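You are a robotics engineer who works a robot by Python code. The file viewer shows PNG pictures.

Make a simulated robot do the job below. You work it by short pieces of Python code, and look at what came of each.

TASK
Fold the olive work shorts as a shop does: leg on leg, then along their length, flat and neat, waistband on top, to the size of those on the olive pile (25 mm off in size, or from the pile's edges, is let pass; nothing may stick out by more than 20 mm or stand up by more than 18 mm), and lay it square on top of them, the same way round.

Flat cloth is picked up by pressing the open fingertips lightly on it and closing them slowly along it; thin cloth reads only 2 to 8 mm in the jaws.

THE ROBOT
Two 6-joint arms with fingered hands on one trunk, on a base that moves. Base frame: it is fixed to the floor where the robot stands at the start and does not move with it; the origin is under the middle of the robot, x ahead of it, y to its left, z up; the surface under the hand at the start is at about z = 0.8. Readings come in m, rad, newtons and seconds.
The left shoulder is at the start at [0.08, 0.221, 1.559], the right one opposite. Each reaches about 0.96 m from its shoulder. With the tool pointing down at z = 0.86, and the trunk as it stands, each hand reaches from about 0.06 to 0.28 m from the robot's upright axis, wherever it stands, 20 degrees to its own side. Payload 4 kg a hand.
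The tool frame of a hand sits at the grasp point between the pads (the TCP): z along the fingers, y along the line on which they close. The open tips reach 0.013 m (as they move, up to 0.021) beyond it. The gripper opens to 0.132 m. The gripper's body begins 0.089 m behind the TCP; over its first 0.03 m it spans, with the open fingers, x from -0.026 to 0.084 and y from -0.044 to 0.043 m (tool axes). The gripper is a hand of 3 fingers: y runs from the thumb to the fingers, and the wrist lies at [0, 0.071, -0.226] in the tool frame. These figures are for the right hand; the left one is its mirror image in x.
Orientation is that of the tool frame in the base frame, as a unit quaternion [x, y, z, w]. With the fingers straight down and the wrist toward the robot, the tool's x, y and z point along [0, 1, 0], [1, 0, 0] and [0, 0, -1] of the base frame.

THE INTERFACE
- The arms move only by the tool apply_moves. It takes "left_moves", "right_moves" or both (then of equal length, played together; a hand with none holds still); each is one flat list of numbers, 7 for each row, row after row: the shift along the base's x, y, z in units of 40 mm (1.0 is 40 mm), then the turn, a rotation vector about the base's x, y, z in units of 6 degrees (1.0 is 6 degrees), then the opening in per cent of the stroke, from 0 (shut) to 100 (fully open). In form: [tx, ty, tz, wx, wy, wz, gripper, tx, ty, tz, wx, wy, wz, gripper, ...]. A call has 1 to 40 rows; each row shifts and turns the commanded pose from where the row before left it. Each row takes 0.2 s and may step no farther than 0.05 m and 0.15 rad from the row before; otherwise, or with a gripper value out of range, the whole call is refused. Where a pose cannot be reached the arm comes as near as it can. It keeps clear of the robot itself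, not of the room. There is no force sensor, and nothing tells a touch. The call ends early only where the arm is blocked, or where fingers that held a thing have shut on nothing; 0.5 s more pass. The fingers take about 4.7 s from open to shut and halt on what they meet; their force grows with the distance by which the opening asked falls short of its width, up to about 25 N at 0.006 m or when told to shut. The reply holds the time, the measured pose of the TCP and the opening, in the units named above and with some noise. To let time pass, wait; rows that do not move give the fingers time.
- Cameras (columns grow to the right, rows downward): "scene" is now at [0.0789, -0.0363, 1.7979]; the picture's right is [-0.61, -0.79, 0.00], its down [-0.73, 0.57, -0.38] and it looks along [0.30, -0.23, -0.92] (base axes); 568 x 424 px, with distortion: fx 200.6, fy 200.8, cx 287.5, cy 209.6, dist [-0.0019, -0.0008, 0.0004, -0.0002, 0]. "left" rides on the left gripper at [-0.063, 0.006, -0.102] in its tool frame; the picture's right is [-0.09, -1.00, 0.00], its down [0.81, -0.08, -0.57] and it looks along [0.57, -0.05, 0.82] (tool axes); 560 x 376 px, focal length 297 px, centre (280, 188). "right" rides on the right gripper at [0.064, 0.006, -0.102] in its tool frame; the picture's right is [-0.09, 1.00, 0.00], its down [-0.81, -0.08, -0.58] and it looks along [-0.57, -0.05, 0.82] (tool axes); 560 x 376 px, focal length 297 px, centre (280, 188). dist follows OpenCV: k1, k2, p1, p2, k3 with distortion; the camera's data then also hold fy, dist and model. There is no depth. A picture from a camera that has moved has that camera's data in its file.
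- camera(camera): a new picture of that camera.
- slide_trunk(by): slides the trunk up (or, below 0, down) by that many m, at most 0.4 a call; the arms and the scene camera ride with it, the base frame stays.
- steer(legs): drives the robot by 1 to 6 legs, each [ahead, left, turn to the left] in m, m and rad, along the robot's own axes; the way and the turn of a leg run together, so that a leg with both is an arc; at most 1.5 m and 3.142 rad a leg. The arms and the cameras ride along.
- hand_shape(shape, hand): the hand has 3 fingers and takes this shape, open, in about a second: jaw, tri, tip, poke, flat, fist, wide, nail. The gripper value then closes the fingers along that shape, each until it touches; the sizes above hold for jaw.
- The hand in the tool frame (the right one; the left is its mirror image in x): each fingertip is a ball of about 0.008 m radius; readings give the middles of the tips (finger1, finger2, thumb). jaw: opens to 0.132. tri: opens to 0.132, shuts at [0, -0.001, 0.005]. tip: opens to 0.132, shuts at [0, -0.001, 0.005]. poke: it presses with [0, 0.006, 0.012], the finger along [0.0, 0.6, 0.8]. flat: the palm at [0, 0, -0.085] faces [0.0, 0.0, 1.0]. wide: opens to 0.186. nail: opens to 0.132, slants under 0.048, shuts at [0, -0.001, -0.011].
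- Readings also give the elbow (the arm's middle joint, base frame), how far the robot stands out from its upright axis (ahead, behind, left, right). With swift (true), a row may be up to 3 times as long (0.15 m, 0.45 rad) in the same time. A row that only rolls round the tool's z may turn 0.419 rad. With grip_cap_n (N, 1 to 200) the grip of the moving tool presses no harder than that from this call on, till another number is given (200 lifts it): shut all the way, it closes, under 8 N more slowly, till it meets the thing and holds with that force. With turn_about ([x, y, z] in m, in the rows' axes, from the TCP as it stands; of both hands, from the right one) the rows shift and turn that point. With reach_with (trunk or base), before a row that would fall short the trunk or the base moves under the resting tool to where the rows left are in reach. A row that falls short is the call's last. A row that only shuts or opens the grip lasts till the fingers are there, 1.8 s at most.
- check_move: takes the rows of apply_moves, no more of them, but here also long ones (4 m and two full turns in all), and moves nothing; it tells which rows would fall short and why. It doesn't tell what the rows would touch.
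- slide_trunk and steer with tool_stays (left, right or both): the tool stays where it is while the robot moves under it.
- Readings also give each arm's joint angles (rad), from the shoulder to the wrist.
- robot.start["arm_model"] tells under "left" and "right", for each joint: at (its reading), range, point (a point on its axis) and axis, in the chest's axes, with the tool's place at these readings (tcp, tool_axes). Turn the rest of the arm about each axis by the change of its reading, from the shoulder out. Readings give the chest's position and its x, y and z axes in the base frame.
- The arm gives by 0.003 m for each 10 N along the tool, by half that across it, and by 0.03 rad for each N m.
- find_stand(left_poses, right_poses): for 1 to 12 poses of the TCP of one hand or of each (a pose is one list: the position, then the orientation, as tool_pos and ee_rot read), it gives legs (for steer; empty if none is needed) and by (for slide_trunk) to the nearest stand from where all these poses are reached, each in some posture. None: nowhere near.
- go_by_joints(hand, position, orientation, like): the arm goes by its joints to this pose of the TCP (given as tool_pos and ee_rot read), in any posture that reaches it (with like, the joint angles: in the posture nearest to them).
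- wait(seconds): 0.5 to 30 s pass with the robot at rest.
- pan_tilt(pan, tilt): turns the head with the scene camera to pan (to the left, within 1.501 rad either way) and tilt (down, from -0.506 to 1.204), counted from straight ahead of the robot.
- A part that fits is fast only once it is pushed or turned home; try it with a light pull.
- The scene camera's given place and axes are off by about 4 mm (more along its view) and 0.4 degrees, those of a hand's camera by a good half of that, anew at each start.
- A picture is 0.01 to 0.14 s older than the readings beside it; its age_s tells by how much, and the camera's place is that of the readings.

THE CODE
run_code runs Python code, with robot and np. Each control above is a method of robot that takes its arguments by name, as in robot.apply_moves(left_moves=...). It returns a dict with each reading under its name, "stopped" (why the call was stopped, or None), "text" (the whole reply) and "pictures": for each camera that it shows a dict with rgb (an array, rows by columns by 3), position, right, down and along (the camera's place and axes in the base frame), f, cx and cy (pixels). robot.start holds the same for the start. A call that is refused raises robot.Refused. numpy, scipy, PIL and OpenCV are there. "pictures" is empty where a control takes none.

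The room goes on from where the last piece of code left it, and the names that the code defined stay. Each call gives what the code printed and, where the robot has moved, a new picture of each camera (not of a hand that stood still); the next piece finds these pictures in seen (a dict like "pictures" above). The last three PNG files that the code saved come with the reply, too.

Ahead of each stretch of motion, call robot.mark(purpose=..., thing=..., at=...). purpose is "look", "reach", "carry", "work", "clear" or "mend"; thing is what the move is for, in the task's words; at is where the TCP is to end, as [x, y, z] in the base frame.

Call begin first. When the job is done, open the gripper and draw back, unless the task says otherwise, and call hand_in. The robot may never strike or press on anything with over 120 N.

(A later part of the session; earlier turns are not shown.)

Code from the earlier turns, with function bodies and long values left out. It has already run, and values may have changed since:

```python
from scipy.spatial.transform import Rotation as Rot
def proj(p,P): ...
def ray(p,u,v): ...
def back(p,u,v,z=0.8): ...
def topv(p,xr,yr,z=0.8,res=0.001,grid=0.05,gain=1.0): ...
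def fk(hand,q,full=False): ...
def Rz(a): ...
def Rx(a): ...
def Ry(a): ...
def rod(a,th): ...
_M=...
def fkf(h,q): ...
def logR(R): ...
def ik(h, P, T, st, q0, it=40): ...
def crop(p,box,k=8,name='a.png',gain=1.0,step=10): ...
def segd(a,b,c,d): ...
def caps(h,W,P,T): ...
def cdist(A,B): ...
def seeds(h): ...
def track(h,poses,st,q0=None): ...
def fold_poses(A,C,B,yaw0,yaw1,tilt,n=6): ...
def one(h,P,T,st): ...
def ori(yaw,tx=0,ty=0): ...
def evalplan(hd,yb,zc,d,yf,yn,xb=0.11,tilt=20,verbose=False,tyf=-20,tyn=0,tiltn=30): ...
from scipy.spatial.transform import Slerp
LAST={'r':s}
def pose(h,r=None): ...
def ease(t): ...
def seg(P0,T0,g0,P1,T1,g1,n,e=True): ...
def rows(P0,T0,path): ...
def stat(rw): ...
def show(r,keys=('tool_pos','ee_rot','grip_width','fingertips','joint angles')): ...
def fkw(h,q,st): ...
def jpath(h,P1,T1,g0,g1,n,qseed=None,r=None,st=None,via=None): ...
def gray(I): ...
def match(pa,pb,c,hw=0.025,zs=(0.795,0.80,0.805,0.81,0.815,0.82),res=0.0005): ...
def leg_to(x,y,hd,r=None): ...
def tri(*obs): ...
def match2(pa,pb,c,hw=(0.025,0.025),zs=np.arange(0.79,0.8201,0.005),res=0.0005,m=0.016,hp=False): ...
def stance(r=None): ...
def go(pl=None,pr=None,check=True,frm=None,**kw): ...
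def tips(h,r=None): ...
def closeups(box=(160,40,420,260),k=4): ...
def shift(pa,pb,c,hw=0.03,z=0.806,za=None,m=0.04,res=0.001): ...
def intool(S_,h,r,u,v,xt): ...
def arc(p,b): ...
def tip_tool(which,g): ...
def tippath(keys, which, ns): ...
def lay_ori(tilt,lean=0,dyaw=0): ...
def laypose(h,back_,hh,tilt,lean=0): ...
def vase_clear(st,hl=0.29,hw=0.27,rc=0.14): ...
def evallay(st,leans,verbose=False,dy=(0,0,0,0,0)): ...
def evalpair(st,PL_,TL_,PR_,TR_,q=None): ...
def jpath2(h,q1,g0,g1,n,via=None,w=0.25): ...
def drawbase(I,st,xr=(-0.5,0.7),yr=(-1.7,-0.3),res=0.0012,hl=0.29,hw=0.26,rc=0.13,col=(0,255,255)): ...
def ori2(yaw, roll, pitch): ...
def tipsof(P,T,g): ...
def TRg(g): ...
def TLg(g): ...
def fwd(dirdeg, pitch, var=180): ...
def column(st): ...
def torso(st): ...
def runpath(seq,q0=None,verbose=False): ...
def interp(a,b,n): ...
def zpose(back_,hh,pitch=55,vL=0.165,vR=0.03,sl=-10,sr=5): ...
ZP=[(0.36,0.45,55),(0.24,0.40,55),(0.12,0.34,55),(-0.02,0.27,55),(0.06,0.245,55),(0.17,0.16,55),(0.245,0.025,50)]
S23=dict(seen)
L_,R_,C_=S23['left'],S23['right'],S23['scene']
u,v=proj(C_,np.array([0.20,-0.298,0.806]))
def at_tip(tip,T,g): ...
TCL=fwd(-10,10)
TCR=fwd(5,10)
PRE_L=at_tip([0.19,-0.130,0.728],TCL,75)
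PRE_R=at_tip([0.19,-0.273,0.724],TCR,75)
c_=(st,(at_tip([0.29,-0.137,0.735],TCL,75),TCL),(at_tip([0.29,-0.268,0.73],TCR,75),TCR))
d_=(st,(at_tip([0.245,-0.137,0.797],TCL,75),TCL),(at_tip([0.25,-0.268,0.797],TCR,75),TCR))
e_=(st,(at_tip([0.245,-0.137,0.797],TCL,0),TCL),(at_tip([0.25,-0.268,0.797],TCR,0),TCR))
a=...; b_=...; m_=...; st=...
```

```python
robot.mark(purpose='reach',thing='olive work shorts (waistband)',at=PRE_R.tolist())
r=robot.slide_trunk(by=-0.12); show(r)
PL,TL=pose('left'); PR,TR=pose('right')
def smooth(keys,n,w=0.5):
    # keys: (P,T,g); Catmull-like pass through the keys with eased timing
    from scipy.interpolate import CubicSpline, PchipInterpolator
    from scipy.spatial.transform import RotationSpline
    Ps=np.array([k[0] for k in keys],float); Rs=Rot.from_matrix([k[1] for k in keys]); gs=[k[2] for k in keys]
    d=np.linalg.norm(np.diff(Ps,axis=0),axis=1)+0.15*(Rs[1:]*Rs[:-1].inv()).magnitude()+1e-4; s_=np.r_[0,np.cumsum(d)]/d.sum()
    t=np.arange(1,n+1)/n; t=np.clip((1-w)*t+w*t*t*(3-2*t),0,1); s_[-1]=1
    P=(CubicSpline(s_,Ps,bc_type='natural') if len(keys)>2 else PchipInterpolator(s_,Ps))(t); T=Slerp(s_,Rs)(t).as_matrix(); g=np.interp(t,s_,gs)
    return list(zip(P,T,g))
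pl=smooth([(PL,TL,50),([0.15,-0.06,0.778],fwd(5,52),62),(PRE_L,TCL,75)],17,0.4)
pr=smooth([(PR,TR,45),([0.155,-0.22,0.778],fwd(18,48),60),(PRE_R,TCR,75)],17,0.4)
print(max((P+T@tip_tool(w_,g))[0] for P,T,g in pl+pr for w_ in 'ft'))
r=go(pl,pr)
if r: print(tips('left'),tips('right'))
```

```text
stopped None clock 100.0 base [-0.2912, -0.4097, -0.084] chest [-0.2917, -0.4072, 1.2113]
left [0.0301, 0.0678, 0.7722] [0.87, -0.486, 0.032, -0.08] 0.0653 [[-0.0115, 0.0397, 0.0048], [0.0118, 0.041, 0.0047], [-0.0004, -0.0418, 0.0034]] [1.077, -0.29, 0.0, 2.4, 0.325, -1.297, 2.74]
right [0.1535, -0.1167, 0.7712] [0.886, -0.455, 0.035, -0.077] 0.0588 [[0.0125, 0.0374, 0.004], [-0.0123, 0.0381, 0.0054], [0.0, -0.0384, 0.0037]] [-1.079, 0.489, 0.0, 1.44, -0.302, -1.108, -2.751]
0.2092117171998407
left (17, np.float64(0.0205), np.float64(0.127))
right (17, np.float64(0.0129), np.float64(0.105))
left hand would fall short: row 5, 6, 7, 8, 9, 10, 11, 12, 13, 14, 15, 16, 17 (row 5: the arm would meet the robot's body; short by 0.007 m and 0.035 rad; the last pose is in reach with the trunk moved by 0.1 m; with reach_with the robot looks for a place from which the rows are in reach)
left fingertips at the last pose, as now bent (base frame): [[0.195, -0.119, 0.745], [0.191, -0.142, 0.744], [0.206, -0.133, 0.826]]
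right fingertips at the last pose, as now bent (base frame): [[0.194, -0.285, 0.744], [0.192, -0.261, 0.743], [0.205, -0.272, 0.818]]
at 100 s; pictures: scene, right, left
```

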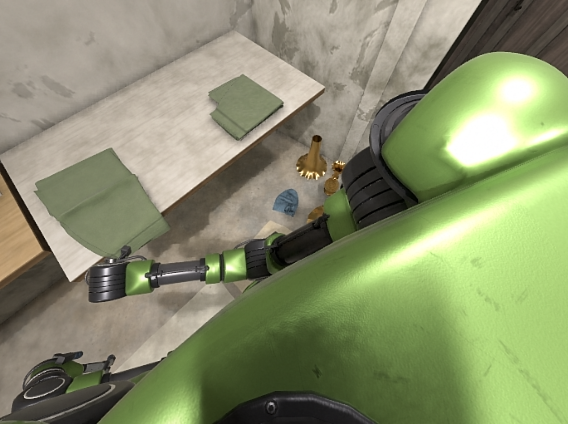

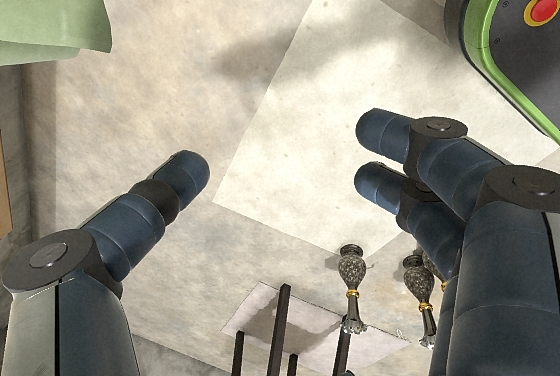

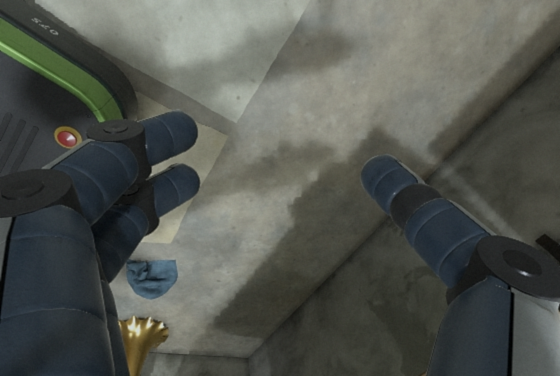

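```python
S24=dict(seen)
def chk(pl=None,pr=None,frm=None):
    a={}
    for h,p in(('left',pl),('right',pr)):
        if p is not None:
            P,T=(frm[h] if frm and h in frm else pose(h)); a[h+'_moves']=rows(P,T,p)
    t=robot.check_move(**a)['text']; return ' | '.join(l[:150] for l in t.split('\n') if 'fingertips at' not in l)
def qs_of(h,p,st=None):
    q=np.array(LAST['r'][h+'_joint angles']); out=[]
    for P,T,g in p:
        q,e,W,mg=ik(h,P,T,st or stance(),q,60); out.append(np.round(q[[0,1,3,4,5,6]],2).tolist()+[round(float(e),3)])
    return out
print(qs_of('left',pl)[2:6])
for dirL,xp in((-10,0.21),(0,0.20),(5,0.20),(0,0.215)):
    T_=fwd(dirL,10); P_=at_tip([xp,-0.137,0.728],T_,75)
    p=smooth([(PL,TL,50),([0.17,-0.09,0.775],fwd(dirL+12,65),62),(P_,T_,75)],19,0.4)
    print(dirL,xp,chk(p),qs_of('left',p)[9::3])
    p2=smooth([(PL,TL,50),([0.17,-0.09,0.775],fwd(dirL+12,65),62),(P_,T_,75)],19,0.4)
    print('     with right',chk(p2,smooth([(PR,TR,45),([0.16,-0.24,0.778],fwd(22,55),60),(at_tip([xp,-0.273,0.724],fwd(dirL+14,10),75),fwd(dirL+14,10),75)],19,0.4)))
```

```text
[[0.98, -0.37, 2.42, 0.41, -1.15, 2.71, 0.0], [0.94, -0.4, 2.42, 0.45, -1.08, 2.68, 0.0], [0.9, -0.43, 2.41, 0.5, -1.01, 2.64, 0.0], [0.86, -0.45, 2.4, 0.56, -0.94, 2.59, 0.0]]
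-10 0.21 left hand would fall short: row 12, 13, 14, 15, 16, 17, 18, 19 (row 12: the arm would meet the robot's body; short by 0.008 m and 0.087 rad; the last  [[0.55, -0.37, 2.37, 0.42, -0.96, 2.71, 0.0], [0.56, -0.48, 2.27, 0.99, -0.61, 2.19, 0.0], [0.59, -0.51, 2.05, 2.0, -0.67, 1.23, 0.0], [0.58, -0.44, 1.83, 2.42, -0.95, 0.84, 0.0]]
     with right left hand would fall short: row 12, 13, 14, 15, 16, 17, 18, 19 (row 12: the arm would meet the robot's body; short by 0.008 m and 0.087 rad; the last 
0 0.2 left hand would fall short: row 10, 11, 12, 13, 14, 15, 16, 17, 18, 19 (row 10: the arm would meet the other arm; short by 0.017 m and 0.052 rad; the  [[0.43, -0.39, 2.38, 0.13, -0.88, 3.0, 0.001], [0.39, -0.53, 2.29, 0.5, -0.34, 2.67, 0.0], [0.4, -0.57, 2.08, 2.46, -0.4, 0.73, 0.0], [0.41, -0.51, 1.87, 2.74, -0.8, 0.45, 0.0]]
     with right left hand would fall short: row 11, 12, 13, 14, 15, 16, 17, 18, 19 (row 11: the arm would meet the robot's body; short by 0.01 m and 0.052 rad; the la
5 0.2 left hand would fall short: row 8, 9, 11, 12, 13, 14, 15, 16, 17, 18, 19 (row 8: joint 6 at its end (1 is at the shoulder); short by 0.02 m and 0.035  [[0.37, -0.39, 2.38, -0.03, -0.87, 3.0, 0.046], [0.29, -0.54, 2.29, -0.03, -0.28, 3.0, 0.051], [0.26, -0.58, 2.09, -0.08, 0.31, 3.0, 0.064], [0.29, -0.53, 1.89, -0.14, 0.74, 3.0, 0.081]]
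     with right left hand would fall short: row 8, 9, 11, 12, 13, 14, 15, 16, 17, 18, 19 (row 8: joint 6 at its end (1 is at the shoulder); short by 0.02 m and 0.035 
0 0.215 left hand would fall short: row 10, 11, 12, 13, 14, 15, 16, 17, 18, 19 (row 10: the arm would meet the other arm; short by 0.018 m and 0.052 rad; the  [[0.42, -0.39, 2.38, 0.13, -0.87, 3.0, 0.001], [0.37, -0.52, 2.27, 0.52, -0.32, 2.65, 0.0], [0.38, -0.54, 2.06, 2.5, -0.38, 0.69, 0.0], [0.39, -0.48, 1.85, 2.76, -0.77, 0.43, 0.0]]
     with right left hand would fall short: row 11, 12, 13, 14, 15, 16, 17, 18, 19 (row 11: the arm would meet the robot's body; short by 0.012 m and 0.07 rad; the la
at 100 s; pictures: scene
```

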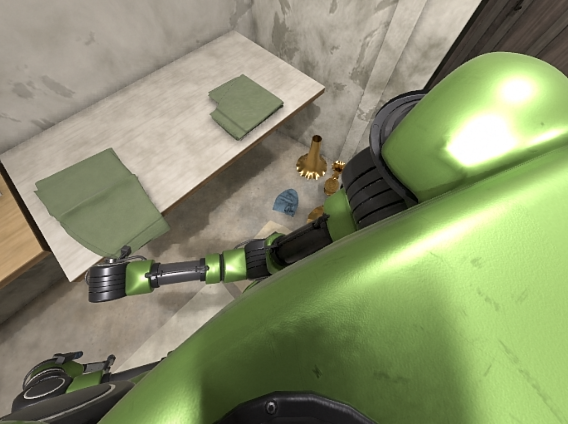

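```python
from PIL import Image
P={}
for c in ['scene','left','right']:
    r=robot.camera(camera=c)
    P[c]=r['pictures'][c]
    Image.fromarray(P[c]['rgb']).resize((P[c]['rgb'].shape[1]*2,P[c]['rgb'].shape[0]*2),Image.LANCZOS).save(f'/tmp/n_{c}.png')
print(r['text'])
```

```text
taken
at 100 s; pictures: n_scene.png, n_left.png, n_right.png
```

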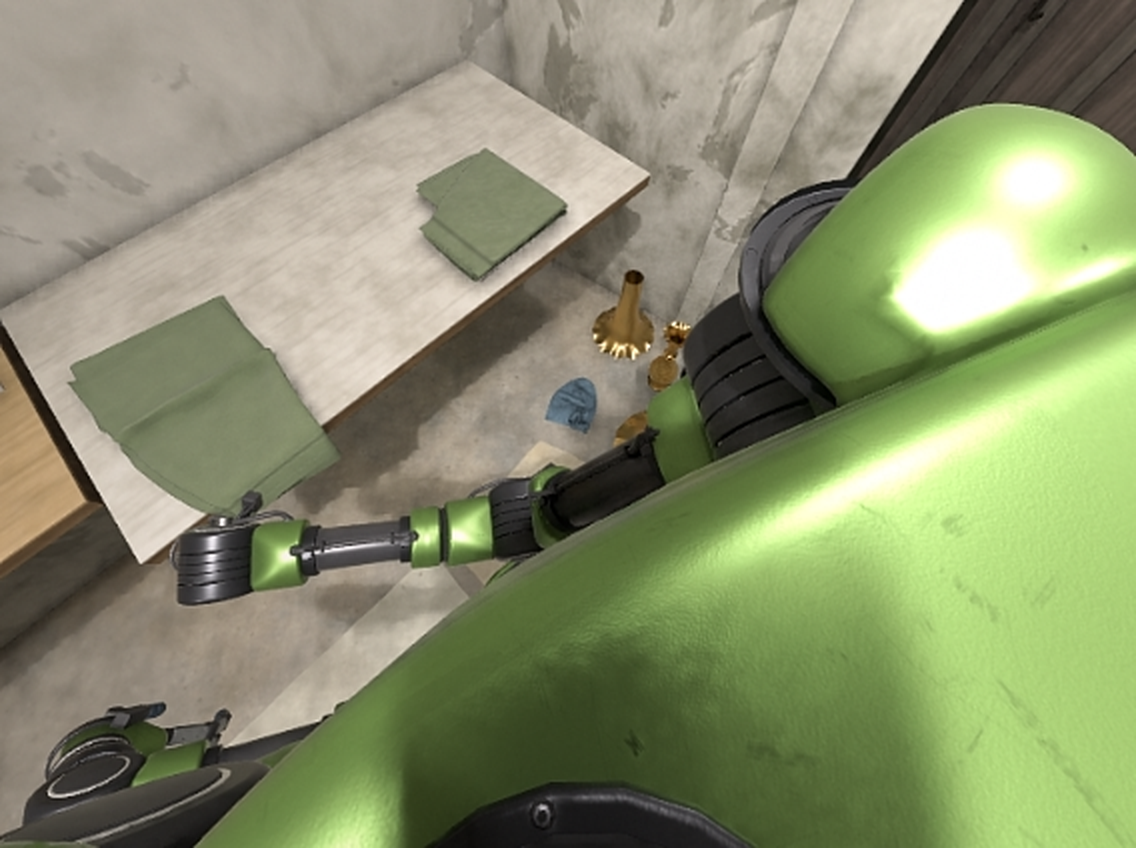

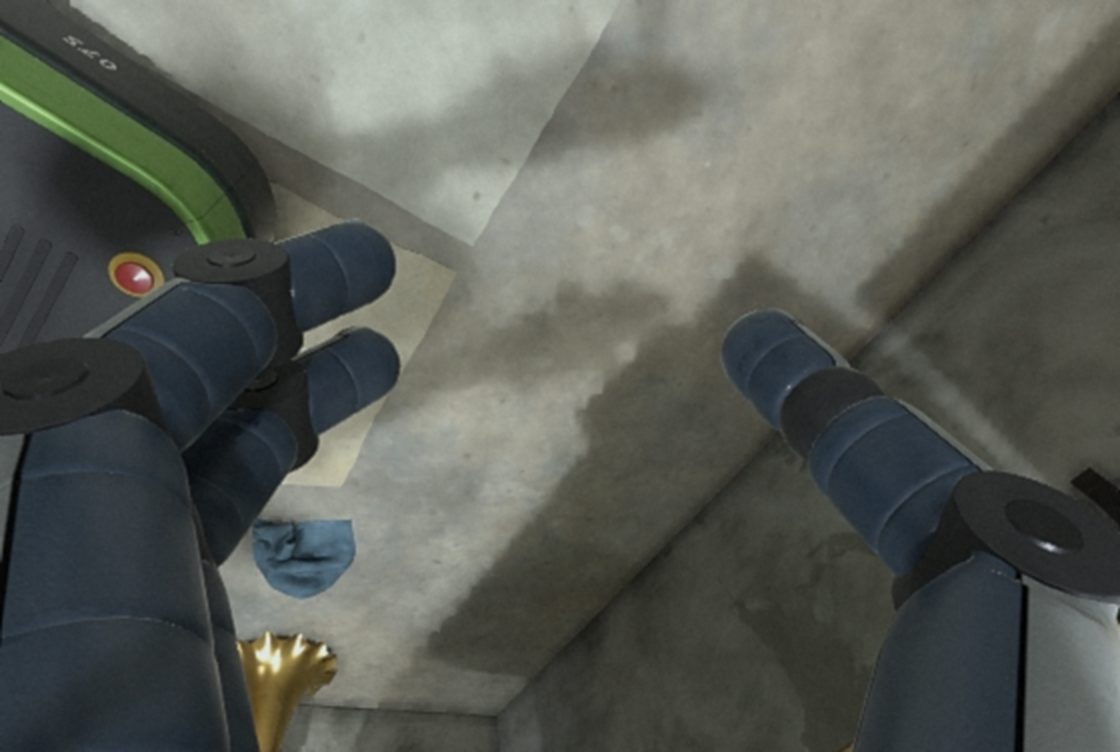

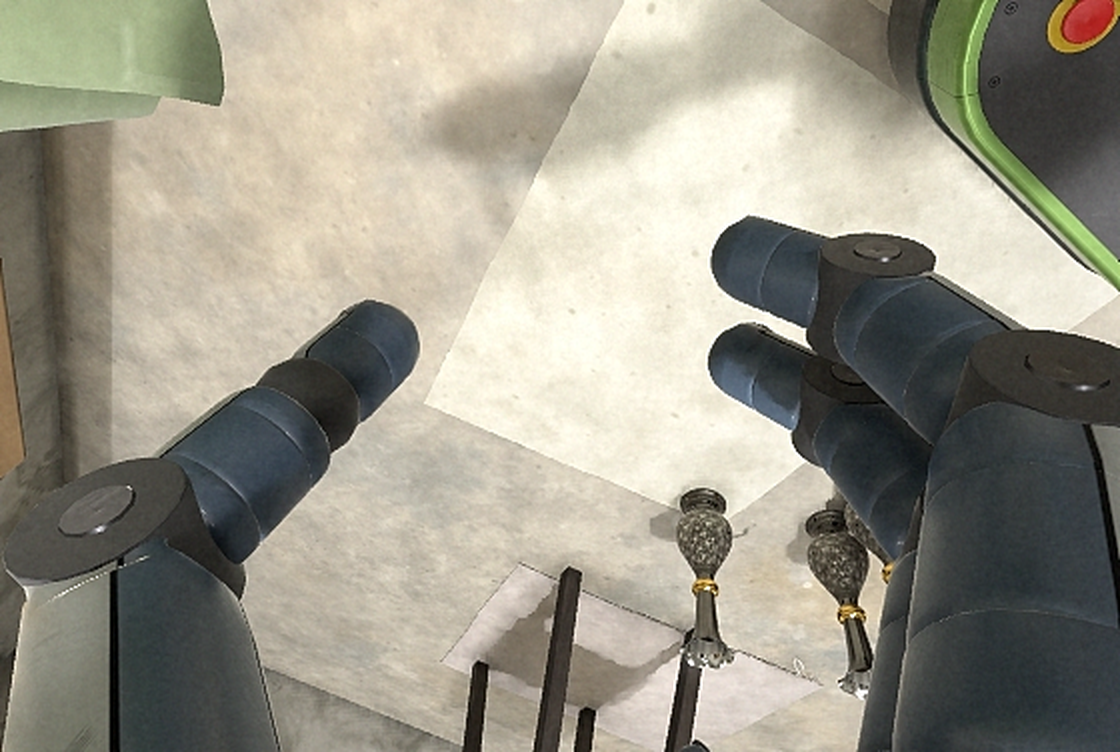

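```python
print(PRE_L,PRE_R); print(np.round(TCL,2),np.round(TCR,2))
print(stance())
print(np.round(_M['left']['rg'],2),np.round(_M['right']['rg'],2))
print(LAST['r']['text'])
print(ZP)
```

```text
[ 0.19506935 -0.13089386  0.78598709] [ 0.19512797 -0.27255136  0.78198709]
[[-0.17 -0.17  0.97]
 [-0.98  0.03 -0.17]
 [-0.   -0.98 -0.17]] [[ 0.09 -0.17  0.98]
 [-1.   -0.02  0.09]
 [-0.   -0.98 -0.17]]
(np.float64(-0.29419118518494036), np.float64(-0.40699024687288715), -0.084, 1.2113)
[[-1.87  1.87]
 [-1.15  2.16]
 [ 0.    0.  ]
 [ 0.03  2.57]
 [-2.86  2.86]
 [-2.01  2.01]
 [-3.    3.  ]] [[-1.87  1.87]
 [-1.15  2.16]
 [ 0.    0.  ]
 [ 0.03  2.57]
 [-2.86  2.86]
 [-2.01  2.01]
 [-3.    3.  ]]
clock: 100.0
left_tool_pos: [0.0301, 0.0678, 0.7722]
left_ee_rot: [0.87, -0.486, 0.032, -0.08]
left_grip_width: 0.0653
left_shape: jaw
left_fingertips: [[-0.0115, 0.0397, 0.0048], [0.0118, 0.041, 0.0047], [-0.0004, -0.0418, 0.0034]]
left_joint angles: [1.077, -0.29, 0.0, 2.4, 0.325, -1.297, 2.74]
left_elbow: [-0.229, -0.259, 0.839]
right_tool_pos: [0.1535, -0.1167, 0.7712]
right_ee_rot: [0.886, -0.455, 0.035, -0.077]
right_grip_width: 0.0588
right_shape: jaw
right_fingertips: [[0.0125, 0.0374, 0.004], [-0.0123, 0.0381, 0.0054], [0.0, -0.0384, 0.0037]]
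right_joint angles: [-1.079, 0.489, 0.0, 1.44, -0.302, -1.108, -2.751]
right_elbow: [-0.114, -0.465, 0.896]
trunk travel left (down, up): [-0.462, 0.378]
robot x, y, heading: [-0.2912, -0.4097, -0.084]
stands out: [0.47, 0.29, 0.57, 0.31]
chest position: [-0.2917, -0.4072, 1.2113]
chest axes: [[0.9961, -0.0877, 0.0022], [0.0877, 0.9961, -0.0046], [-0.0018, 0.0048, 1.0]]
head pan, tilt: [-0.661, 1.178]
[(0.36, 0.45, 55), (0.24, 0.4, 55), (0.12, 0.34, 55), (-0.02, 0.27, 55), (0.06, 0.245, 55), (0.17, 0.16, 55), (0.245, 0.025, 50)]
at 100 s; pictures: none, as the robot has not moved
```

```python
def clampseq(dl=-10,dr=5,yl=-0.137,yr=-0.268,p0=10,p1=15):
    S=[]
    for (x,z,g,p) in [(0.19,0.728,75,p0),(0.289,0.735,75,p0),(0.26,0.761,60,p0),(0.245,0.797,40,p1),(0.245,0.797,0,p1),(0.245,0.90,0,35)]:
        TL=fwd(dl,p);TR=fwd(dr,p)
        S.append(((at_tip([x,yl,z],TL,g),TL),(at_tip([x+0.007,yr,z],TR,g),TR)))
    return S
r=LAST['r']
cur=(stance(),pose('left'),pose('right'))
res=[]
import itertools,time
t0=time.time()
for x,y,hd,cz in itertools.product([-0.29,-0.33,-0.37,-0.41],[-0.45,-0.41,-0.35,-0.29],[-5,5,15],[1.21,1.27]):
    st=(x,y,np.radians(hd),cz)
    S=clampseq()
    q={'left':np.array([0.5,-0.4,0,1.6,0.3,0.3,2.7]),'right':np.array([-0.6,0.5,0,1.2,-0.3,0.3,-2.7])}
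    ok=True;q1=9;mg=9;el=9;sg=9;q1r=9
    for L_,R_ in S:
        for h,(P,T) in (('left',L_),('right',R_)):
            qq,e,W,m=ik(h,P,T,st,q[h],60)
            if e>2e-3: ok=False;break
            q[h]=qq;mg=min(mg,m);el=min(el,qq[3]);sg=min(sg,abs(qq[5]))
            if h=='left': q1=min(q1,qq[1])
            else: q1r=min(q1r,qq[1])
        if not ok: break
    if ok: res.append((x,y,hd,cz,round(q1,2),round(q1r,2),round(mg,2),round(el,2),round(sg,2)))
print(time.time()-t0)
for a in res: print(*a)
```

```text
1.537154197692871
at 100 s; pictures: none, as the robot has not moved
```

```python
def evalst(st,S,verbose=False):
    cur=(stance(),pose('left'),pose('right'))
    # hands ride with the base
    s0=stance(); Rb=Rz(st[2]-s0[2])
    def ride(h):
        P,T=pose(h); return (Rb@(P-np.array([s0[0],s0[1],s0[3]]))+np.array([st[0],st[1],st[3]]),Rb@T)
    a=(st,ride('left'),ride('right'))
    seq=interp(a,(st,*S[0]),8)
    n0=len(seq)
    for A,B in zip(S[:-1],S[1:]): seq+=interp((st,*A),(st,*B),2)
    q={'left':np.array(LAST['r']['left_joint angles']),'right':np.array(LAST['r']['right_joint angles'])}
    q1=9;mg=9;el=9;sg=9;q1r=9
    for k,(s,L_,R_) in enumerate(seq):
        for h,(P,T) in (('left',L_),('right',R_)):
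            qq,e,W,m=ik(h,P,T,st,q[h],60)
            if e>2e-3: return ('fail',h,k,np.round(qq,2).tolist())
            q[h]=qq;mg=min(mg,m);el=min(el,qq[3]);sg=min(sg,abs(qq[5]))
            if h=='left': q1=min(q1,qq[1])
            else: q1r=min(q1r,qq[1])
        if verbose: print(k,np.round(q['left'],2),np.round(q['right'],2))
    return (round(q1,2),round(q1r,2),round(mg,2),round(el,2),round(sg,2))
print(evalst(stance(),clampseq(),True))
for x,y,hd,cz in itertools.product([-0.29,-0.33,-0.37,-0.41],[-0.41,-0.35,-0.29],[-5,5,15],[1.21,1.27]):
    print(x,y,hd,cz,evalst((x,y,np.radians(hd),cz),clampseq()))
```

```text
-0.81  0.8 ] [-0.97  0.2   0.    1.25 -2.31 -1.   -1.  ]
11 [ 0.48 -0.34  0.    1.83  2.44 -0.82  0.84] [-0.99  0.17  0.    1.31 -2.28 -1.   -1.05]
12 [ 0.5  -0.37  0.    1.92  2.34 -0.76  0.94] [-1.01  0.14  0.    1.41 -2.19 -0.94 -1.16]
13 [ 0.51 -0.4   0.    2.    2.23 -0.71  1.06] [-1.02  0.13  0.    1.5  -2.09 -0.9  -1.27]
14 [ 0.52 -0.4   0.    1.96  2.26 -0.74  1.02] [-1.03  0.12  0.    1.46 -2.11 -0.93 -1.24]
15 [ 0.53 -0.4   0.    1.93  2.28 -0.77  0.99] [-1.03  0.12  0.    1.43 -2.13 -0.95 -1.2 ]
16 [ 0.52 -0.4   0.    2.2   1.7  -0.59  1.59] [-1.03  0.13  0.    1.69 -1.7  -0.83 -1.67]
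17 [ 0.49 -0.3   0.    2.4   1.01 -0.71  2.32] [-1.01  0.21  0.    1.86 -1.25 -0.89 -2.15]
(np.float64(-0.61), np.float64(0.06), np.float64(0.14), np.float64(1.17), np.float64(0.59))
-0.29 -0.41 -5 1.21 (np.float64(-0.61), np.float64(0.06), np.float64(0.14), np.float64(1.18), np.float64(0.61))
-0.29 -0.41 -5 1.27 (np.float64(-0.6), np.float64(0.08), np.float64(0.16), np.float64(0.87), np.float64(0.64))
-0.29 -0.41 5 1.21 (np.float64(-0.62), np.float64(-0.02), np.float64(0.14), np.float64(1.31), np.float64(0.5))
-0.29 -0.41 5 1.27 (np.float64(-0.61), np.float64(0.01), np.float64(0.15), np.float64(1.05), np.float64(0.54))
-0.29 -0.41 15 1.21 (np.float64(-0.63), np.float64(-0.1), np.float64(0.13), np.float64(1.44), np.float64(0.43))
-0.29 -0.41 15 1.27 (np.float64(-0.63), np.float64(-0.07), np.float64(0.14), np.float64(1.19), np.float64(0.47))
-0.29 -0.35 -5 1.21 (np.float64(-0.69), np.float64(-0.06), np.float64(0.11), np.float64(1.35), np.float64(0.36))
-0.29 -0.35 -5 1.27 (np.float64(-0.67), np.float64(-0.03), np.float64(0.1), np.float64(1.08), np.float64(0.41))
-0.29 -0.35 5 1.21 (np.float64(-0.69), np.float64(-0.15), np.float64(0.09), np.float64(1.47), np.float64(0.27))
-0.29 -0.35 5 1.27 (np.float64(-0.68), np.float64(-0.11), np.float64(0.03), np.float64(1.22), np.float64(0.34))
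-0.29 -0.35 15 1.21 (np.float64(-0.7), np.float64(-0.24), np.float64(0.05), np.float64(1.58), np.float64(0.23))
-0.29 -0.35 15 1.27 ('fail', 'left', 9, [-0.21, -0.06, 0.0, 1.36, 2.86, -0.83, 0.3])
-0.29 -0.29 -5 1.21 ('fail', 'left', 6, [0.1, -0.66, 0.0, 2.04, 2.86, -0.56, 0.21])
-0.29 -0.29 -5 1.27 ('fail', 'left', 6, [0.1, -0.61, 0.0, 1.86, 2.86, -0.7, 0.18])
-0.29 -0.29 5 1.21 ('fail', 'left', 5, [0.02, -0.68, 0.0, 2.15, 2.86, -0.32, 0.24])
-0.29 -0.29 5 1.27 ('fail', 'left', 5, [0.02, -0.65, 0.0, 2.0, 2.86, -0.44, 0.21])
-0.29 -0.29 15 1.21 ('fail', 'left', 4, [-0.04, -0.73, 0.0, 2.27, 0.18, 0.09, 3.0])
-0.29 -0.29 15 1.27 ('fail', 'left', 4, [0.01, -0.71, 0.0, 2.15, 2.86, -0.2, 0.37])
-0.33 -0.41 -5 1.21 (np.float64(-0.56), np.float64(0.11), np.float64(0.15), np.float64(1.05), np.float64(0.55))
-0.33 -0.41 -5 1.27 (np.float64(-0.56), np.float64(0.12), np.float64(0.17), np.float64(0.69), np.float64(0.58))
-0.33 -0.41 5 1.21 (np.float64(-0.57), np.float64(0.02), np.float64(0.14), np.float64(1.22), np.float64(0.45))
-0.33 -0.41 5 1.27 (np.float64(-0.57), np.float64(0.04), np.float64(0.16), np.float64(0.92), np.float64(0.49))
-0.33 -0.41 15 1.21 (np.float64(-0.59), np.float64(-0.07), np.float64(0.13), np.float64(1.36), np.float64(0.4))
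-0.33 -0.41 15 1.27 (np.float64(-0.59), np.float64(-0.04), np.float64(0.15), np.float64(1.1), np.float64(0.43))
-0.33 -0.35 -5 1.21 (np.float64(-0.63), np.float64(-0.01), np.float64(0.14), np.float64(1.23), np.float64(0.33))
-0.33 -0.35 -5 1.27 (np.float64(-0.62), np.float64(0.02), np.float64(0.08), np.float64(0.95), np.float64(0.39))
-0.33 -0.35 5 1.21 (np.float64(-0.64), np.float64(-0.1), np.float64(0.08), np.float64(1.37), np.float64(0.26))
-0.33 -0.35 5 1.27 (np.float64(-0.64), np.float64(-0.07), np.float64(0.02), np.float64(1.12), np.float64(0.31))
-0.33 -0.35 15 1.21 (np.float64(-0.66), np.float64(-0.19), np.float64(0.04), np.float64(1.48), np.float64(0.22))
-0.33 -0.35 15 1.27 ('fail', 'left', 8, [-0.21, -0.08, 0.0, 1.37, 2.86, -0.84, 0.3])
-0.33 -0.29 -5 1.21 ('fail', 'left', 6, [0.1, -0.57, 0.0, 2.0, 2.86, -0.51, 0.22])
-0.33 -0.29 -5 1.27 ('fail', 'left', 6, [0.1, -0.52, 0.0, 1.82, 2.86, -0.65, 0.18])
-0.33 -0.29 5 1.21 ('fail', 'left', 5, [0.0, -0.6, 0.0, 2.12, 2.86, -0.27, 0.21])
-0.33 -0.29 5 1.27 ('fail', 'left', 5, [-0.0, -0.57, 0.0, 1.97, 2.86, -0.39, 0.17])
-0.33 -0.29 15 1.21 ('fail', 'left', 6, [-0.35, -0.42, 0.0, 1.91, 0.15, 0.45, 3.0])
-0.33 -0.29 15 1.27 ('fail', 'left', 4, [-0.06, -0.64, 0.0, 2.13, 0.21, 0.16, 3.0])
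-0.37 -0.41 -5 1.21 (np.float64(-0.52), np.float64(0.15), np.float64(0.16), np.float64(0.89), np.float64(0.5))
-0.37 -0.41 -5 1.27 (np.float64(-0.52), np.float64(0.17), np.float64(0.17), np.float64(0.28), np.float64(0.53))
-0.37 -0.41 5 1.21 (np.float64(-0.53), np.float64(0.07), np.float64(0.15), np.float64(1.09), np.float64(0.42))
-0.37 -0.41 5 1.27 (np.float64(-0.53), np.float64(0.08), np.float64(0.16), np.float64(0.76), np.float64(0.46))
-0.37 -0.41 15 1.21 (np.float64(-0.55), np.float64(-0.03), np.float64(0.13), np.float64(1.26), np.float64(0.34))
-0.37 -0.41 15 1.27 (np.float64(-0.56), np.float64(-0.01), np.float64(0.12), np.float64(0.98), np.float64(0.35))
-0.37 -0.35 -5 1.21 (np.float64(-0.58), np.float64(0.05), np.float64(0.13), np.float64(1.1), np.float64(0.3))
-0.37 -0.35 -5 1.27 (np.float64(-0.58), np.float64(0.07), np.float64(0.06), np.float64(0.76), np.float64(0.35))
-0.37 -0.35 5 1.21 (np.float64(-0.59), np.float64(-0.04), np.float64(0.07), np.float64(1.26), np.float64(0.25))
-0.37 -0.35 5 1.27 (np.float64(-0.59), np.float64(-0.02), np.float64(0.0), np.float64(0.99), np.float64(0.29))
-0.37 -0.35 15 1.21 (np.float64(-0.61), np.float64(-0.15), np.float64(0.03), np.float64(1.35), np.float64(0.16))
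-0.37 -0.35 15 1.27 ('fail', 'left', 6, [-0.13, -0.29, 0.0, 1.66, 2.86, -0.59, 0.34])
-0.37 -0.29 -5 1.21 ('fail', 'left', 6, [0.09, -0.47, 0.0, 1.95, 2.86, -0.47, 0.23])
-0.37 -0.29 -5 1.27 ('fail', 'left', 6, [0.09, -0.44, 0.0, 1.77, 2.86, -0.61, 0.19])
-0.37 -0.29 5 1.21 ('fail', 'left', 5, [-0.01, -0.51, 0.0, 2.08, 2.86, -0.23, 0.18])
-0.37 -0.29 5 1.27 ('fail', 'left', 4, [0.1, -0.59, 0.0, 2.11, -0.01, 0.11, 3.0])
-0.37 -0.29 15 1.21 ('fail', 'left', 6, [-0.34, -0.32, 0.0, 1.85, 0.13, 0.43, 3.0])
-0.37 -0.29 15 1.27 ('fail', 'left', 6, [-0.34, -0.29, 0.0, 1.67, 0.1, 0.57, 3.0])
-0.41 -0.41 -5 1.21 (np.float64(-0.47), np.float64(0.2), np.float64(0.16), np.float64(0.66), np.float64(0.46))
-0.41 -0.41 -5 1.27 ('fail', 'right', 9, [-0.78, 0.61, 0.0, 0.43, -2.59, -1.18, -0.55])
-0.41 -0.41 5 1.21 (np.float64(-0.49), np.float64(0.11), np.float64(0.15), np.float64(0.94), np.float64(0.38))
-0.41 -0.41 5 1.27 (np.float64(-0.5), np.float64(0.12), np.float64(0.13), np.float64(0.47), np.float64(0.39))
-0.41 -0.41 15 1.21 (np.float64(-0.52), np.float64(0.01), np.float64(0.14), np.float64(1.14), np.float64(0.28))
-0.41 -0.41 15 1.27 (np.float64(-0.53), np.float64(0.02), np.float64(0.09), np.float64(0.83), np.float64(0.28))
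-0.41 -0.35 -5 1.21 (np.float64(-0.53), np.float64(0.11), np.float64(0.11), np.float64(0.93), np.float64(0.29))
-0.41 -0.35 -5 1.27 (np.float64(-0.53), np.float64(0.12), np.float64(0.04), np.float64(0.44), np.float64(0.33))
-0.41 -0.35 5 1.21 (np.float64(-0.54), np.float64(0.01), np.float64(0.05), np.float64(1.13), np.float64(0.22))
-0.41 -0.35 5 1.27 ('fail', 'left', 9, [-0.03, 0.17, 0.0, 1.08, 2.86, -0.87, 0.29])
-0.41 -0.35 15 1.21 (np.float64(-0.57), np.float64(-0.09), np.float64(0.01), np.float64(1.19), np.float64(0.12))
-0.41 -0.35 15 1.27 ('fail', 'left', 6, [-0.15, -0.2, 0.0, 1.59, 2.86, -0.57, 0.33])
-0.41 -0.29 -5 1.21 ('fail', 'left', 6, [0.09, -0.38, 0.0, 1.89, 2.86, -0.44, 0.24])
-0.41 -0.29 -5 1.27 ('fail', 'left', 5, [0.2, -0.46, 0.0, 1.91, 2.86, -0.35, 0.35])
-0.41 -0.29 5 1.21 ('fail', 'left', 5, [-0.04, -0.43, 0.0, 2.03, 0.11, 0.2, 3.0])
-0.41 -0.29 5 1.27 ('fail', 'left', 4, [0.09, -0.52, 0.0, 2.07, 0.1, 0.08, 3.0])
-0.41 -0.29 15 1.21 ('fail', 'left', 3, [0.13, -0.6, 0.0, 2.31, 0.19, -0.24, 3.0])
-0.41 -0.29 15 1.27 ('fail', 'left', 3, [0.13, -0.6, 0.0, 2.22, 0.26, -0.15, 3.0])
at 100 s; pictures: none, as the robot has not moved
```

```python
print(evalst(stance(),clampseq(),True))
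for st in [(-0.37,-0.41,np.radians(5),1.21),(-0.41,-0.43,np.radians(10),1.21),(-0.39,-0.47,np.radians(15),1.21),(-0.37,-0.5,np.radians(20),1.21)]:
    print(st); print(evalst(st,clampseq(),True))
```

```text
9 [ 0.44 -0.26  0.    1.72  2.49 -0.81  0.77] [-0.94  0.24  0.    1.17 -2.35 -1.01 -0.95]
10 [ 0.46 -0.3   0.    1.78  2.47 -0.81  0.8 ] [-0.97  0.2   0.    1.25 -2.31 -1.   -1.  ]
11 [ 0.48 -0.34  0.    1.83  2.44 -0.82  0.84] [-0.99  0.17  0.    1.31 -2.28 -1.   -1.05]
12 [ 0.5  -0.37  0.    1.92  2.34 -0.76  0.94] [-1.01  0.14  0.    1.41 -2.19 -0.94 -1.16]
13 [ 0.51 -0.4   0.    2.    2.23 -0.71  1.06] [-1.02  0.13  0.    1.5  -2.09 -0.9  -1.27]
14 [ 0.52 -0.4   0.    1.96  2.26 -0.74  1.02] [-1.03  0.12  0.    1.46 -2.11 -0.93 -1.24]
15 [ 0.53 -0.4   0.    1.93  2.28 -0.77  0.99] [-1.03  0.12  0.    1.43 -2.13 -0.95 -1.2 ]
16 [ 0.52 -0.4   0.    2.2   1.7  -0.59  1.59] [-1.03  0.13  0.    1.69 -1.7  -0.83 -1.67]
17 [ 0.49 -0.3   0.    2.4   1.01 -0.71  2.32] [-1.01  0.21  0.    1.86 -1.25 -0.89 -2.15]
(np.float64(-0.61), np.float64(0.06), np.float64(0.14), np.float64(1.17), np.float64(0.59))
(-0.37, -0.41, np.float64(0.08726646259971647), 1.21)
0 [ 0.99 -0.39  0.    2.42  0.45 -1.12  2.71] [-1.06  0.38  0.    1.56 -0.46 -1.03 -2.68]
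1 [ 0.9  -0.47  0.    2.41  0.6  -0.92  2.63] [-1.06  0.29  0.    1.64 -0.65 -0.93 -2.56]
2 [ 0.79 -0.52  0.    2.36  0.8  -0.72  2.47] [-1.05  0.2   0.    1.68 -0.87 -0.83 -2.39]
3 [ 0.66 -0.53  0.    2.28  1.09 -0.55  2.21] [-1.03  0.14  0.    1.68 -1.16 -0.76 -2.14]
4 [ 0.53 -0.51  0.    2.17  1.53 -0.45  1.77] [-1.    0.09  0.    1.64 -1.49 -0.74 -1.84]
5 [ 0.41 -0.45  0.    2.03  2.04 -0.47  1.26] [-0.97  0.07  0.    1.57 -1.81 -0.79 -1.53]
6 [ 0.3  -0.35  0.    1.87  2.38 -0.6   0.9 ] [-0.92  0.07  0.    1.47 -2.08 -0.9  -1.26]
7 [ 0.22 -0.23  0.    1.68  2.55 -0.79  0.7 ] [-0.86  0.11  0.    1.33 -2.28 -1.06 -1.04]
8 [ 0.17 -0.11  0.    1.58  2.58 -0.75  0.66] [-0.77  0.19  0.    1.23 -2.34 -1.   -0.96]
9 [ 0.14  0.02  0.    1.45  2.61 -0.73  0.62] [-0.69  0.3   0.    1.09 -2.4  -0.97 -0.87]
10 [ 0.15 -0.03  0.    1.52  2.58 -0.71  0.65] [-0.72  0.25  0.    1.18 -2.37 -0.95 -0.92]
11 [ 0.16 -0.07  0.    1.59  2.56 -0.7   0.69] [-0.74  0.22  0.    1.25 -2.33 -0.94 -0.98]
12 [ 0.16 -0.1   0.    1.69  2.45 -0.61  0.8 ] [-0.75  0.19  0.    1.35 -2.24 -0.88 -1.09]
13 [ 0.17 -0.12  0.    1.77  2.32 -0.54  0.94] [-0.77  0.17  0.    1.45 -2.13 -0.84 -1.21]
14 [ 0.17 -0.13  0.    1.74  2.36 -0.57  0.89] [-0.77  0.16  0.    1.41 -2.15 -0.86 -1.17]
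15 [ 0.18 -0.13  0.    1.71  2.39 -0.6   0.85] [-0.78  0.16  0.    1.38 -2.18 -0.88 -1.13]
16 [ 0.17 -0.12  0.    1.96  1.59 -0.42  1.67] [-0.77  0.17  0.    1.64 -1.7  -0.75 -1.64]
17 [ 0.16 -0.01  0.    2.14  0.79 -0.61  2.49] [-0.75  0.25  0.    1.81 -1.2  -0.82 -2.17]
(np.float64(-0.53), np.float64(0.07), np.float64(0.15), np.float64(1.09), np.float64(0.42))
(-0.41, -0.43, np.float64(0.17453292519943295), 1.21)
0 [ 0.96 -0.38  0.    2.42  0.43 -1.11  2.74] [-1.05  0.38  0.    1.56 -0.46 -1.03 -2.69]
1 [ 0.83 -0.45  0.    2.4   0.56 -0.9   2.68] [-1.04  0.29  0.    1.64 -0.65 -0.93 -2.57]
2 [ 0.69 -0.48  0.    2.34  0.71 -0.69  2.57] [-1.01  0.21  0.    1.67 -0.87 -0.83 -2.4 ]
3 [ 0.54 -0.48  0.    2.24  0.97 -0.5   2.34] [-0.98  0.15  0.    1.66 -1.16 -0.75 -2.16]
4 [ 0.4  -0.43  0.    2.12  1.44 -0.38  1.88] [-0.93  0.11  0.    1.62 -1.49 -0.72 -1.85]
5 [ 0.28 -0.34  0.    1.96  2.03 -0.41  1.28] [-0.88  0.1   0.    1.53 -1.83 -0.77 -1.52]
6 [ 0.19 -0.22  0.    1.76  2.39 -0.56  0.89] [-0.82  0.12  0.    1.41 -2.1  -0.88 -1.24]
7 [ 0.12 -0.07  0.    1.52  2.55 -0.78  0.69] [-0.75  0.17  0.    1.25 -2.31 -1.05 -1.01]
8 [ 0.08  0.06  0.    1.39  2.59 -0.76  0.65] [-0.66  0.26  0.    1.13 -2.37 -1.   -0.92]
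9 [ 0.05  0.2   0.    1.23  2.63 -0.77  0.59] [-0.59  0.38  0.    0.97 -2.43 -0.99 -0.82]
10 [ 0.06  0.15  0.    1.32  2.6  -0.74  0.63] [-0.61  0.33  0.    1.07 -2.4  -0.97 -0.88]
11 [ 0.07  0.1   0.    1.4   2.57 -0.71  0.67] [-0.63  0.29  0.    1.16 -2.36 -0.95 -0.94]
12 [ 0.08  0.07  0.    1.5   2.47 -0.63  0.78] [-0.65  0.26  0.    1.26 -2.26 -0.88 -1.05]
13 [ 0.08  0.05  0.    1.6   2.33 -0.55  0.92] [-0.66  0.23  0.    1.36 -2.15 -0.83 -1.17]
14 [ 0.09  0.04  0.    1.57  2.37 -0.58  0.88] [-0.66  0.23  0.    1.33 -2.18 -0.85 -1.13]
15 [ 0.09  0.03  0.    1.53  2.4  -0.61  0.84] [-0.67  0.23  0.    1.29 -2.2  -0.88 -1.1 ]
16 [ 0.09  0.05  0.    1.79  1.62 -0.42  1.64] [-0.66  0.23  0.    1.56 -1.72 -0.73 -1.61]
17 [ 0.07  0.14  0.    1.95  0.82 -0.59  2.45] [-0.65  0.3   0.    1.73 -1.21 -0.8  -2.15]
(np.float64(-0.48), np.float64(0.1), np.float64(0.15), np.float64(0.97), np.float64(0.38))
(-0.39, -0.47, np.float64(0.2617993877991494), 1.21)
0 [ 0.96 -0.38  0.    2.42  0.45 -1.12  2.73] [-1.06  0.38  0.    1.56 -0.47 -1.04 -2.68]
1 [ 0.84 -0.45  0.    2.39  0.59 -0.92  2.67] [-1.04  0.29  0.    1.64 -0.67 -0.95 -2.56]
2 [ 0.7  -0.48  0.    2.33  0.76 -0.72  2.54] [-1.02  0.21  0.    1.67 -0.91 -0.86 -2.38]
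3 [ 0.55 -0.47  0.    2.24  1.03 -0.55  2.3 ] [-0.99  0.15  0.    1.66 -1.2  -0.8  -2.14]
4 [ 0.42 -0.41  0.    2.11  1.46 -0.45  1.88] [-0.95  0.11  0.    1.61 -1.51 -0.79 -1.85]
5 [ 0.3  -0.32  0.    1.94  1.96 -0.48  1.37] [-0.9   0.1   0.    1.53 -1.82 -0.85 -1.56]
6 [ 0.21 -0.19  0.    1.74  2.3  -0.62  1.01] [-0.84  0.12  0.    1.4  -2.07 -0.97 -1.3 ]
7 [ 0.13 -0.03  0.    1.49  2.47 -0.84  0.8 ] [-0.77  0.18  0.    1.24 -2.25 -1.13 -1.08]
8 [ 0.08  0.09  0.    1.35  2.51 -0.82  0.74] [-0.68  0.26  0.    1.14 -2.31 -1.08 -1.  ]
9 [ 0.05  0.23  0.    1.19  2.56 -0.82  0.68] [-0.6   0.36  0.    1.   -2.37 -1.04 -0.91]
10 [ 0.06  0.18  0.    1.28  2.53 -0.79  0.72] [-0.62  0.32  0.    1.09 -2.33 -1.03 -0.97]
11 [ 0.07  0.13  0.    1.36  2.49 -0.77  0.77] [-0.65  0.28  0.    1.17 -2.3  -1.02 -1.02]
12 [ 0.08  0.1   0.    1.47  2.39 -0.69  0.88] [-0.66  0.25  0.    1.27 -2.21 -0.96 -1.13]
13 [ 0.08  0.08  0.    1.56  2.26 -0.62  1.02] [-0.67  0.23  0.    1.37 -2.11 -0.91 -1.24]
14 [ 0.09  0.07  0.    1.53  2.29 -0.65  0.98] [-0.68  0.23  0.    1.33 -2.13 -0.94 -1.2 ]
15 [ 0.09  0.07  0.    1.5   2.32 -0.68  0.94] [-0.68  0.22  0.    1.3  -2.15 -0.96 -1.17]
16 [ 0.09  0.08  0.    1.75  1.64 -0.51  1.64] [-0.68  0.22  0.    1.57 -1.72 -0.83 -1.63]
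17 [ 0.07  0.17  0.    1.92  0.94 -0.65  2.36] [-0.66  0.3   0.    1.74 -1.28 -0.88 -2.11]
(np.float64(-0.48), np.float64(0.1), np.float64(0.15), np.float64(1.0), np.float64(0.45))
(-0.37, -0.5, np.float64(0.3490658503988659), 1.21)
0 [ 0.96 -0.38  0.    2.42  0.46 -1.13  2.73] [-1.06  0.38  0.    1.57 -0.49 -1.05 -2.67]
1 [ 0.84 -0.45  0.    2.4   0.61 -0.94  2.66] [-1.05  0.28  0.    1.65 -0.7  -0.97 -2.54]
2 [ 0.7  -0.48  0.    2.33  0.79 -0.75  2.52] [-1.03  0.2   0.    1.68 -0.95 -0.9  -2.36]
3 [ 0.55 -0.46  0.    2.23  1.06 -0.58  2.28] [-1.01  0.14  0.    1.67 -1.23 -0.86 -2.13]
4 [ 0.41 -0.4   0.    2.1   1.48 -0.49  1.88] [-0.97  0.11  0.    1.62 -1.53 -0.86 -1.86]
5 [ 0.29 -0.3   0.    1.93  1.93 -0.53  1.42] [-0.91  0.1   0.    1.53 -1.81 -0.92 -1.59]
6 [ 0.19 -0.17  0.    1.72  2.24 -0.67  1.08] [-0.85  0.12  0.    1.41 -2.04 -1.04 -1.35]
7 [ 0.12  0.    0.    1.45  2.41 -0.89  0.87] [-0.78  0.17  0.    1.24 -2.22 -1.2  -1.15]
8 [ 0.06  0.13  0.    1.31  2.46 -0.86  0.81] [-0.68  0.24  0.    1.16 -2.26 -1.14 -1.07]
9 [ 0.02  0.26  0.    1.14  2.51 -0.86  0.74] [-0.59  0.33  0.    1.05 -2.31 -1.09 -0.98]
10 [ 0.03  0.21  0.    1.24  2.48 -0.84  0.78] [-0.62  0.29  0.    1.13 -2.28 -1.08 -1.04]
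11 [ 0.05  0.16  0.    1.32  2.44 -0.81  0.83] [-0.64  0.26  0.    1.2  -2.26 -1.08 -1.09]
12 [ 0.05  0.13  0.    1.43  2.34 -0.74  0.94] [-0.66  0.23  0.    1.3  -2.17 -1.03 -1.19]
13 [ 0.06  0.11  0.    1.52  2.22 -0.68  1.07] [-0.67  0.21  0.    1.39 -2.08 -0.99 -1.3 ]
14 [ 0.06  0.1   0.    1.49  2.25 -0.7   1.03] [-0.68  0.21  0.    1.35 -2.1  -1.01 -1.26]
15 [ 0.07  0.1   0.    1.46  2.28 -0.73  1.  ] [-0.68  0.21  0.    1.32 -2.11 -1.03 -1.23]
16 [ 0.06  0.11  0.    1.72  1.66 -0.57  1.64] [-0.68  0.21  0.    1.59 -1.73 -0.91 -1.66]
17 [ 0.05  0.2   0.    1.88  1.02 -0.69  2.3 ] [-0.66  0.28  0.    1.76 -1.33 -0.96 -2.09]
(np.float64(-0.48), np.float64(0.1), np.float64(0.15), np.float64(1.05), np.float64(0.49))
at 100 s; pictures: none, as the robot has not moved
```

```python
lg=leg_to(-0.375,-0.42,np.radians(5)); print(lg)
robot.mark(purpose='reach',thing='waistband of the olive work shorts',at=[0.195,-0.20,0.785])
r=robot.steer(legs=[lg]); show(r)
```

```text
[-0.08391923690783208, -0.010175553288929561, 0.17126646259971648]
stopped None clock 101.7 base [-0.3734, -0.4201, 0.088] chest [-0.3747, -0.4233, 1.2115]
left [-0.1408, 0.1044, 0.7726] [0.908, -0.409, 0.025, -0.083] 0.0653 [[-0.0115, 0.0397, 0.0048], [0.0118, 0.041, 0.0047], [-0.0004, -0.0418, 0.0034]] [1.087, -0.286, 0.0, 2.389, 0.335, -1.297, 2.731]
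right [0.0119, -0.0561, 0.7715] [0.922, -0.377, 0.028, -0.081] 0.0588 [[0.0125, 0.0374, 0.004], [-0.0123, 0.0381, 0.0054], [0.0, -0.0384, 0.0037]] [-1.084, 0.494, 0.0, 1.428, -0.309, -1.107, -2.745]
at 102 s; pictures: scene, right, left
```

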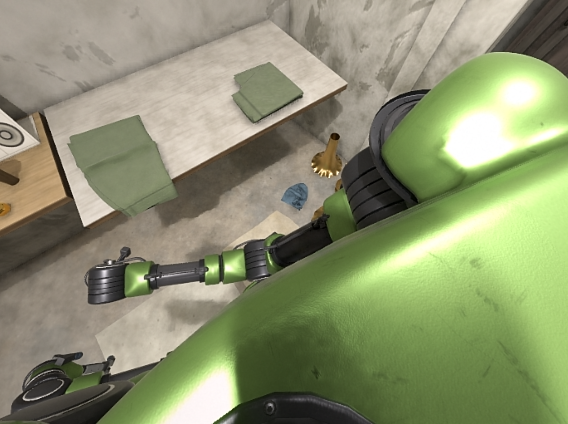

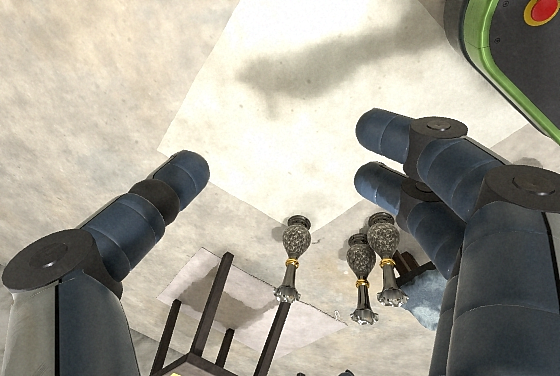

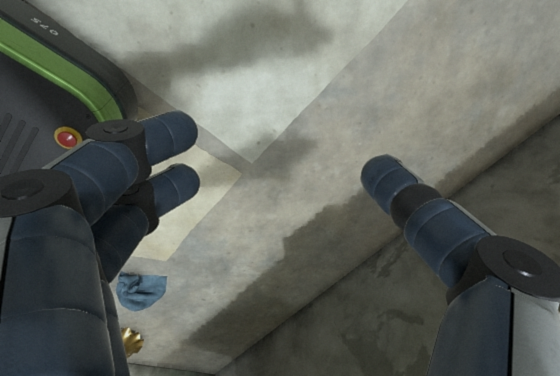

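```python
S25=dict(seen)
st=stance(); S=clampseq()
qL,e,W,mg=ik('left',*S[0][0],st,[0.22,-0.23,0,1.68,2.55,-0.79,0.7],80); print(qL,e,mg)
qR,e,W,mg=ik('right',*S[0][1],st,[-0.86,0.11,0,1.33,-2.28,-1.06,-1.04],80); print(qR,e,mg)
n=14
pl,qsl=jpath2('left',qL,50,75,n); pr,qsr=jpath2('right',qR,45,75,n)
for (P,T,g),(Q,Tq,gq),a,b in zip(pl,pr,qsl,qsr):
    _,_,Wl,_=ik('left',P,T,st,a,30); _,_,Wr,_=ik('right',Q,Tq,st,b,30)
    print(np.round(P,3),np.round(T[:,2],2),np.round(Q,3),np.round(Tq[:,2],2),round(cdist(caps('left',Wl,P,T),caps('right',Wr,Q,Tq)),3))
go(pl,pr,check='only')
```

```text
[ 0.25065516 -0.20009459  0.          1.64758217  2.51474891 -0.8118061
  0.73645977] 4.516011364159597e-06 0.3475910948110865
[-0.86731107  0.15090975  0.          1.2667279  -2.28896773 -1.07291011
 -1.03168734] 8.071028459971024e-06 0.5733722658841955
[-0.106  0.093  0.765] [ 0.18  0.12 -0.98] [ 0.032 -0.074  0.76 ] [ 0.16  0.1  -0.98] 0.104
[-0.068  0.078  0.759] [ 0.26  0.1  -0.96] [ 0.054 -0.094  0.749] [ 0.22  0.07 -0.97] 0.099
[-0.029  0.058  0.756] [ 0.35  0.07 -0.93] [ 0.078 -0.116  0.74 ] [ 0.29  0.04 -0.96] 0.093
[0.009 0.034 0.756] [ 0.45  0.02 -0.89] [ 0.101 -0.139  0.734] [ 0.37  0.02 -0.93] 0.085
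[0.046 0.006 0.759] [ 0.56 -0.03 -0.83] [ 0.124 -0.163  0.73 ] [ 0.45 -0.01 -0.89] 0.078
[ 0.078 -0.022  0.766] [ 0.65 -0.09 -0.75] [ 0.145 -0.186  0.73 ] [ 0.54 -0.04 -0.84] 0.07
[ 0.106 -0.05   0.775] [ 0.74 -0.15 -0.66] [ 0.164 -0.208  0.733] [ 0.63 -0.06 -0.77] 0.064
[ 0.129 -0.074  0.785] [ 0.81 -0.2  -0.55] [ 0.18  -0.227  0.739] [ 0.72 -0.07 -0.69] 0.061
[ 0.147 -0.095  0.794] [ 0.86 -0.24 -0.45] [ 0.192 -0.243  0.748] [ 0.79 -0.08 -0.6 ] 0.059
[ 0.161 -0.111  0.801] [ 0.9  -0.25 -0.36] [ 0.201 -0.255  0.757] [ 0.86 -0.07 -0.51] 0.06
[ 0.173 -0.122  0.803] [ 0.93 -0.25 -0.28] [ 0.206 -0.263  0.766] [ 0.91 -0.04 -0.41] 0.063
[ 0.182 -0.129  0.801] [ 0.95 -0.23 -0.22] [ 0.207 -0.268  0.775] [ 0.95 -0.01 -0.32] 0.064
[ 0.19  -0.134  0.795] [ 0.96 -0.2  -0.19] [ 0.206 -0.269  0.781] [ 0.97  0.04 -0.24] 0.062
[ 0.195 -0.138  0.786] [ 0.97 -0.17 -0.17] [ 0.202 -0.268  0.786] [ 0.98  0.09 -0.17] 0.058
left (14, np.float64(0.0456), np.float64(0.194))
right (14, np.float64(0.0336), np.float64(0.14))
every row is in reach
left fingertips at the last pose, as now bent (base frame): [[0.195, -0.124, 0.745], [0.191, -0.148, 0.744], [0.206, -0.138, 0.826]]
right fingertips at the last pose, as now bent (base frame): [[0.202, -0.278, 0.748], [0.199, -0.254, 0.747], [0.213, -0.265, 0.822]]
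at 102 s; pictures: scene
```

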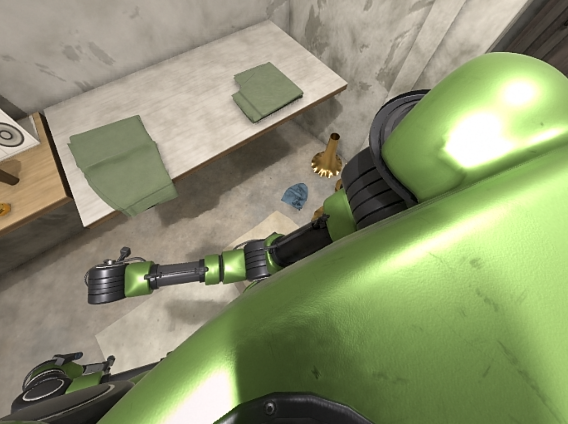

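```python
n=20
pl,qsl=jpath2('left',qL,50,75,n); pr,qsr=jpath2('right',qR,45,75,n)
pr=[(P-np.array([0.02*np.sin(np.pi*((i+1)/n)**1.5),0,0]),T,g) for i,(P,T,g) in enumerate(pr)]
# opening in steps of at least 2.5 %
pl=[(P,T,min(75,50+2.5*max(0,i-9))) for i,(P,T,g) in enumerate(pl)]
pr=[(P,T,min(75,45+3*max(0,i-9))) for i,(P,T,g) in enumerate(pr)]
robot.mark(purpose='reach',thing='waistband of the olive work shorts',at=[float(x) for x in pr[-1][0]])
r=go(pl,pr)
print(tips('left'),tips('right'))
```

```text
left (20, np.float64(0.0321), np.float64(0.136))
right (20, np.float64(0.0221), np.float64(0.098))
stopped None clock 107.0 base [-0.3733, -0.4201, 0.089] chest [-0.3738, -0.4239, 1.2115]
left [0.1954, -0.1362, 0.7853] [-0.492, 0.588, -0.491, 0.413] 0.0982 [[-0.0122, 0.0573, 0.0048], [0.0118, 0.0574, 0.0055], [-0.0002, -0.058, 0.004]] [0.265, -0.206, 0.0, 1.648, 2.505, -0.822, 0.745]
right [0.2024, -0.2665, 0.7856] [0.564, -0.518, 0.434, -0.474] 0.0989 [[0.0119, 0.0567, 0.0054], [-0.012, 0.057, 0.0044], [-0.0002, -0.0578, 0.0045]] [-0.878, 0.154, 0.0, 1.258, -2.288, -1.082, -1.031]
[[0.1923, -0.1231, 0.7281], [0.1887, -0.1469, 0.7278], [0.2094, -0.1386, 0.8417]] [[0.1989, -0.2787, 0.7288], [0.1958, -0.2549, 0.7287], [0.2168, -0.2651, 0.8417]]
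at 107 s; pictures: scene, right, left
```

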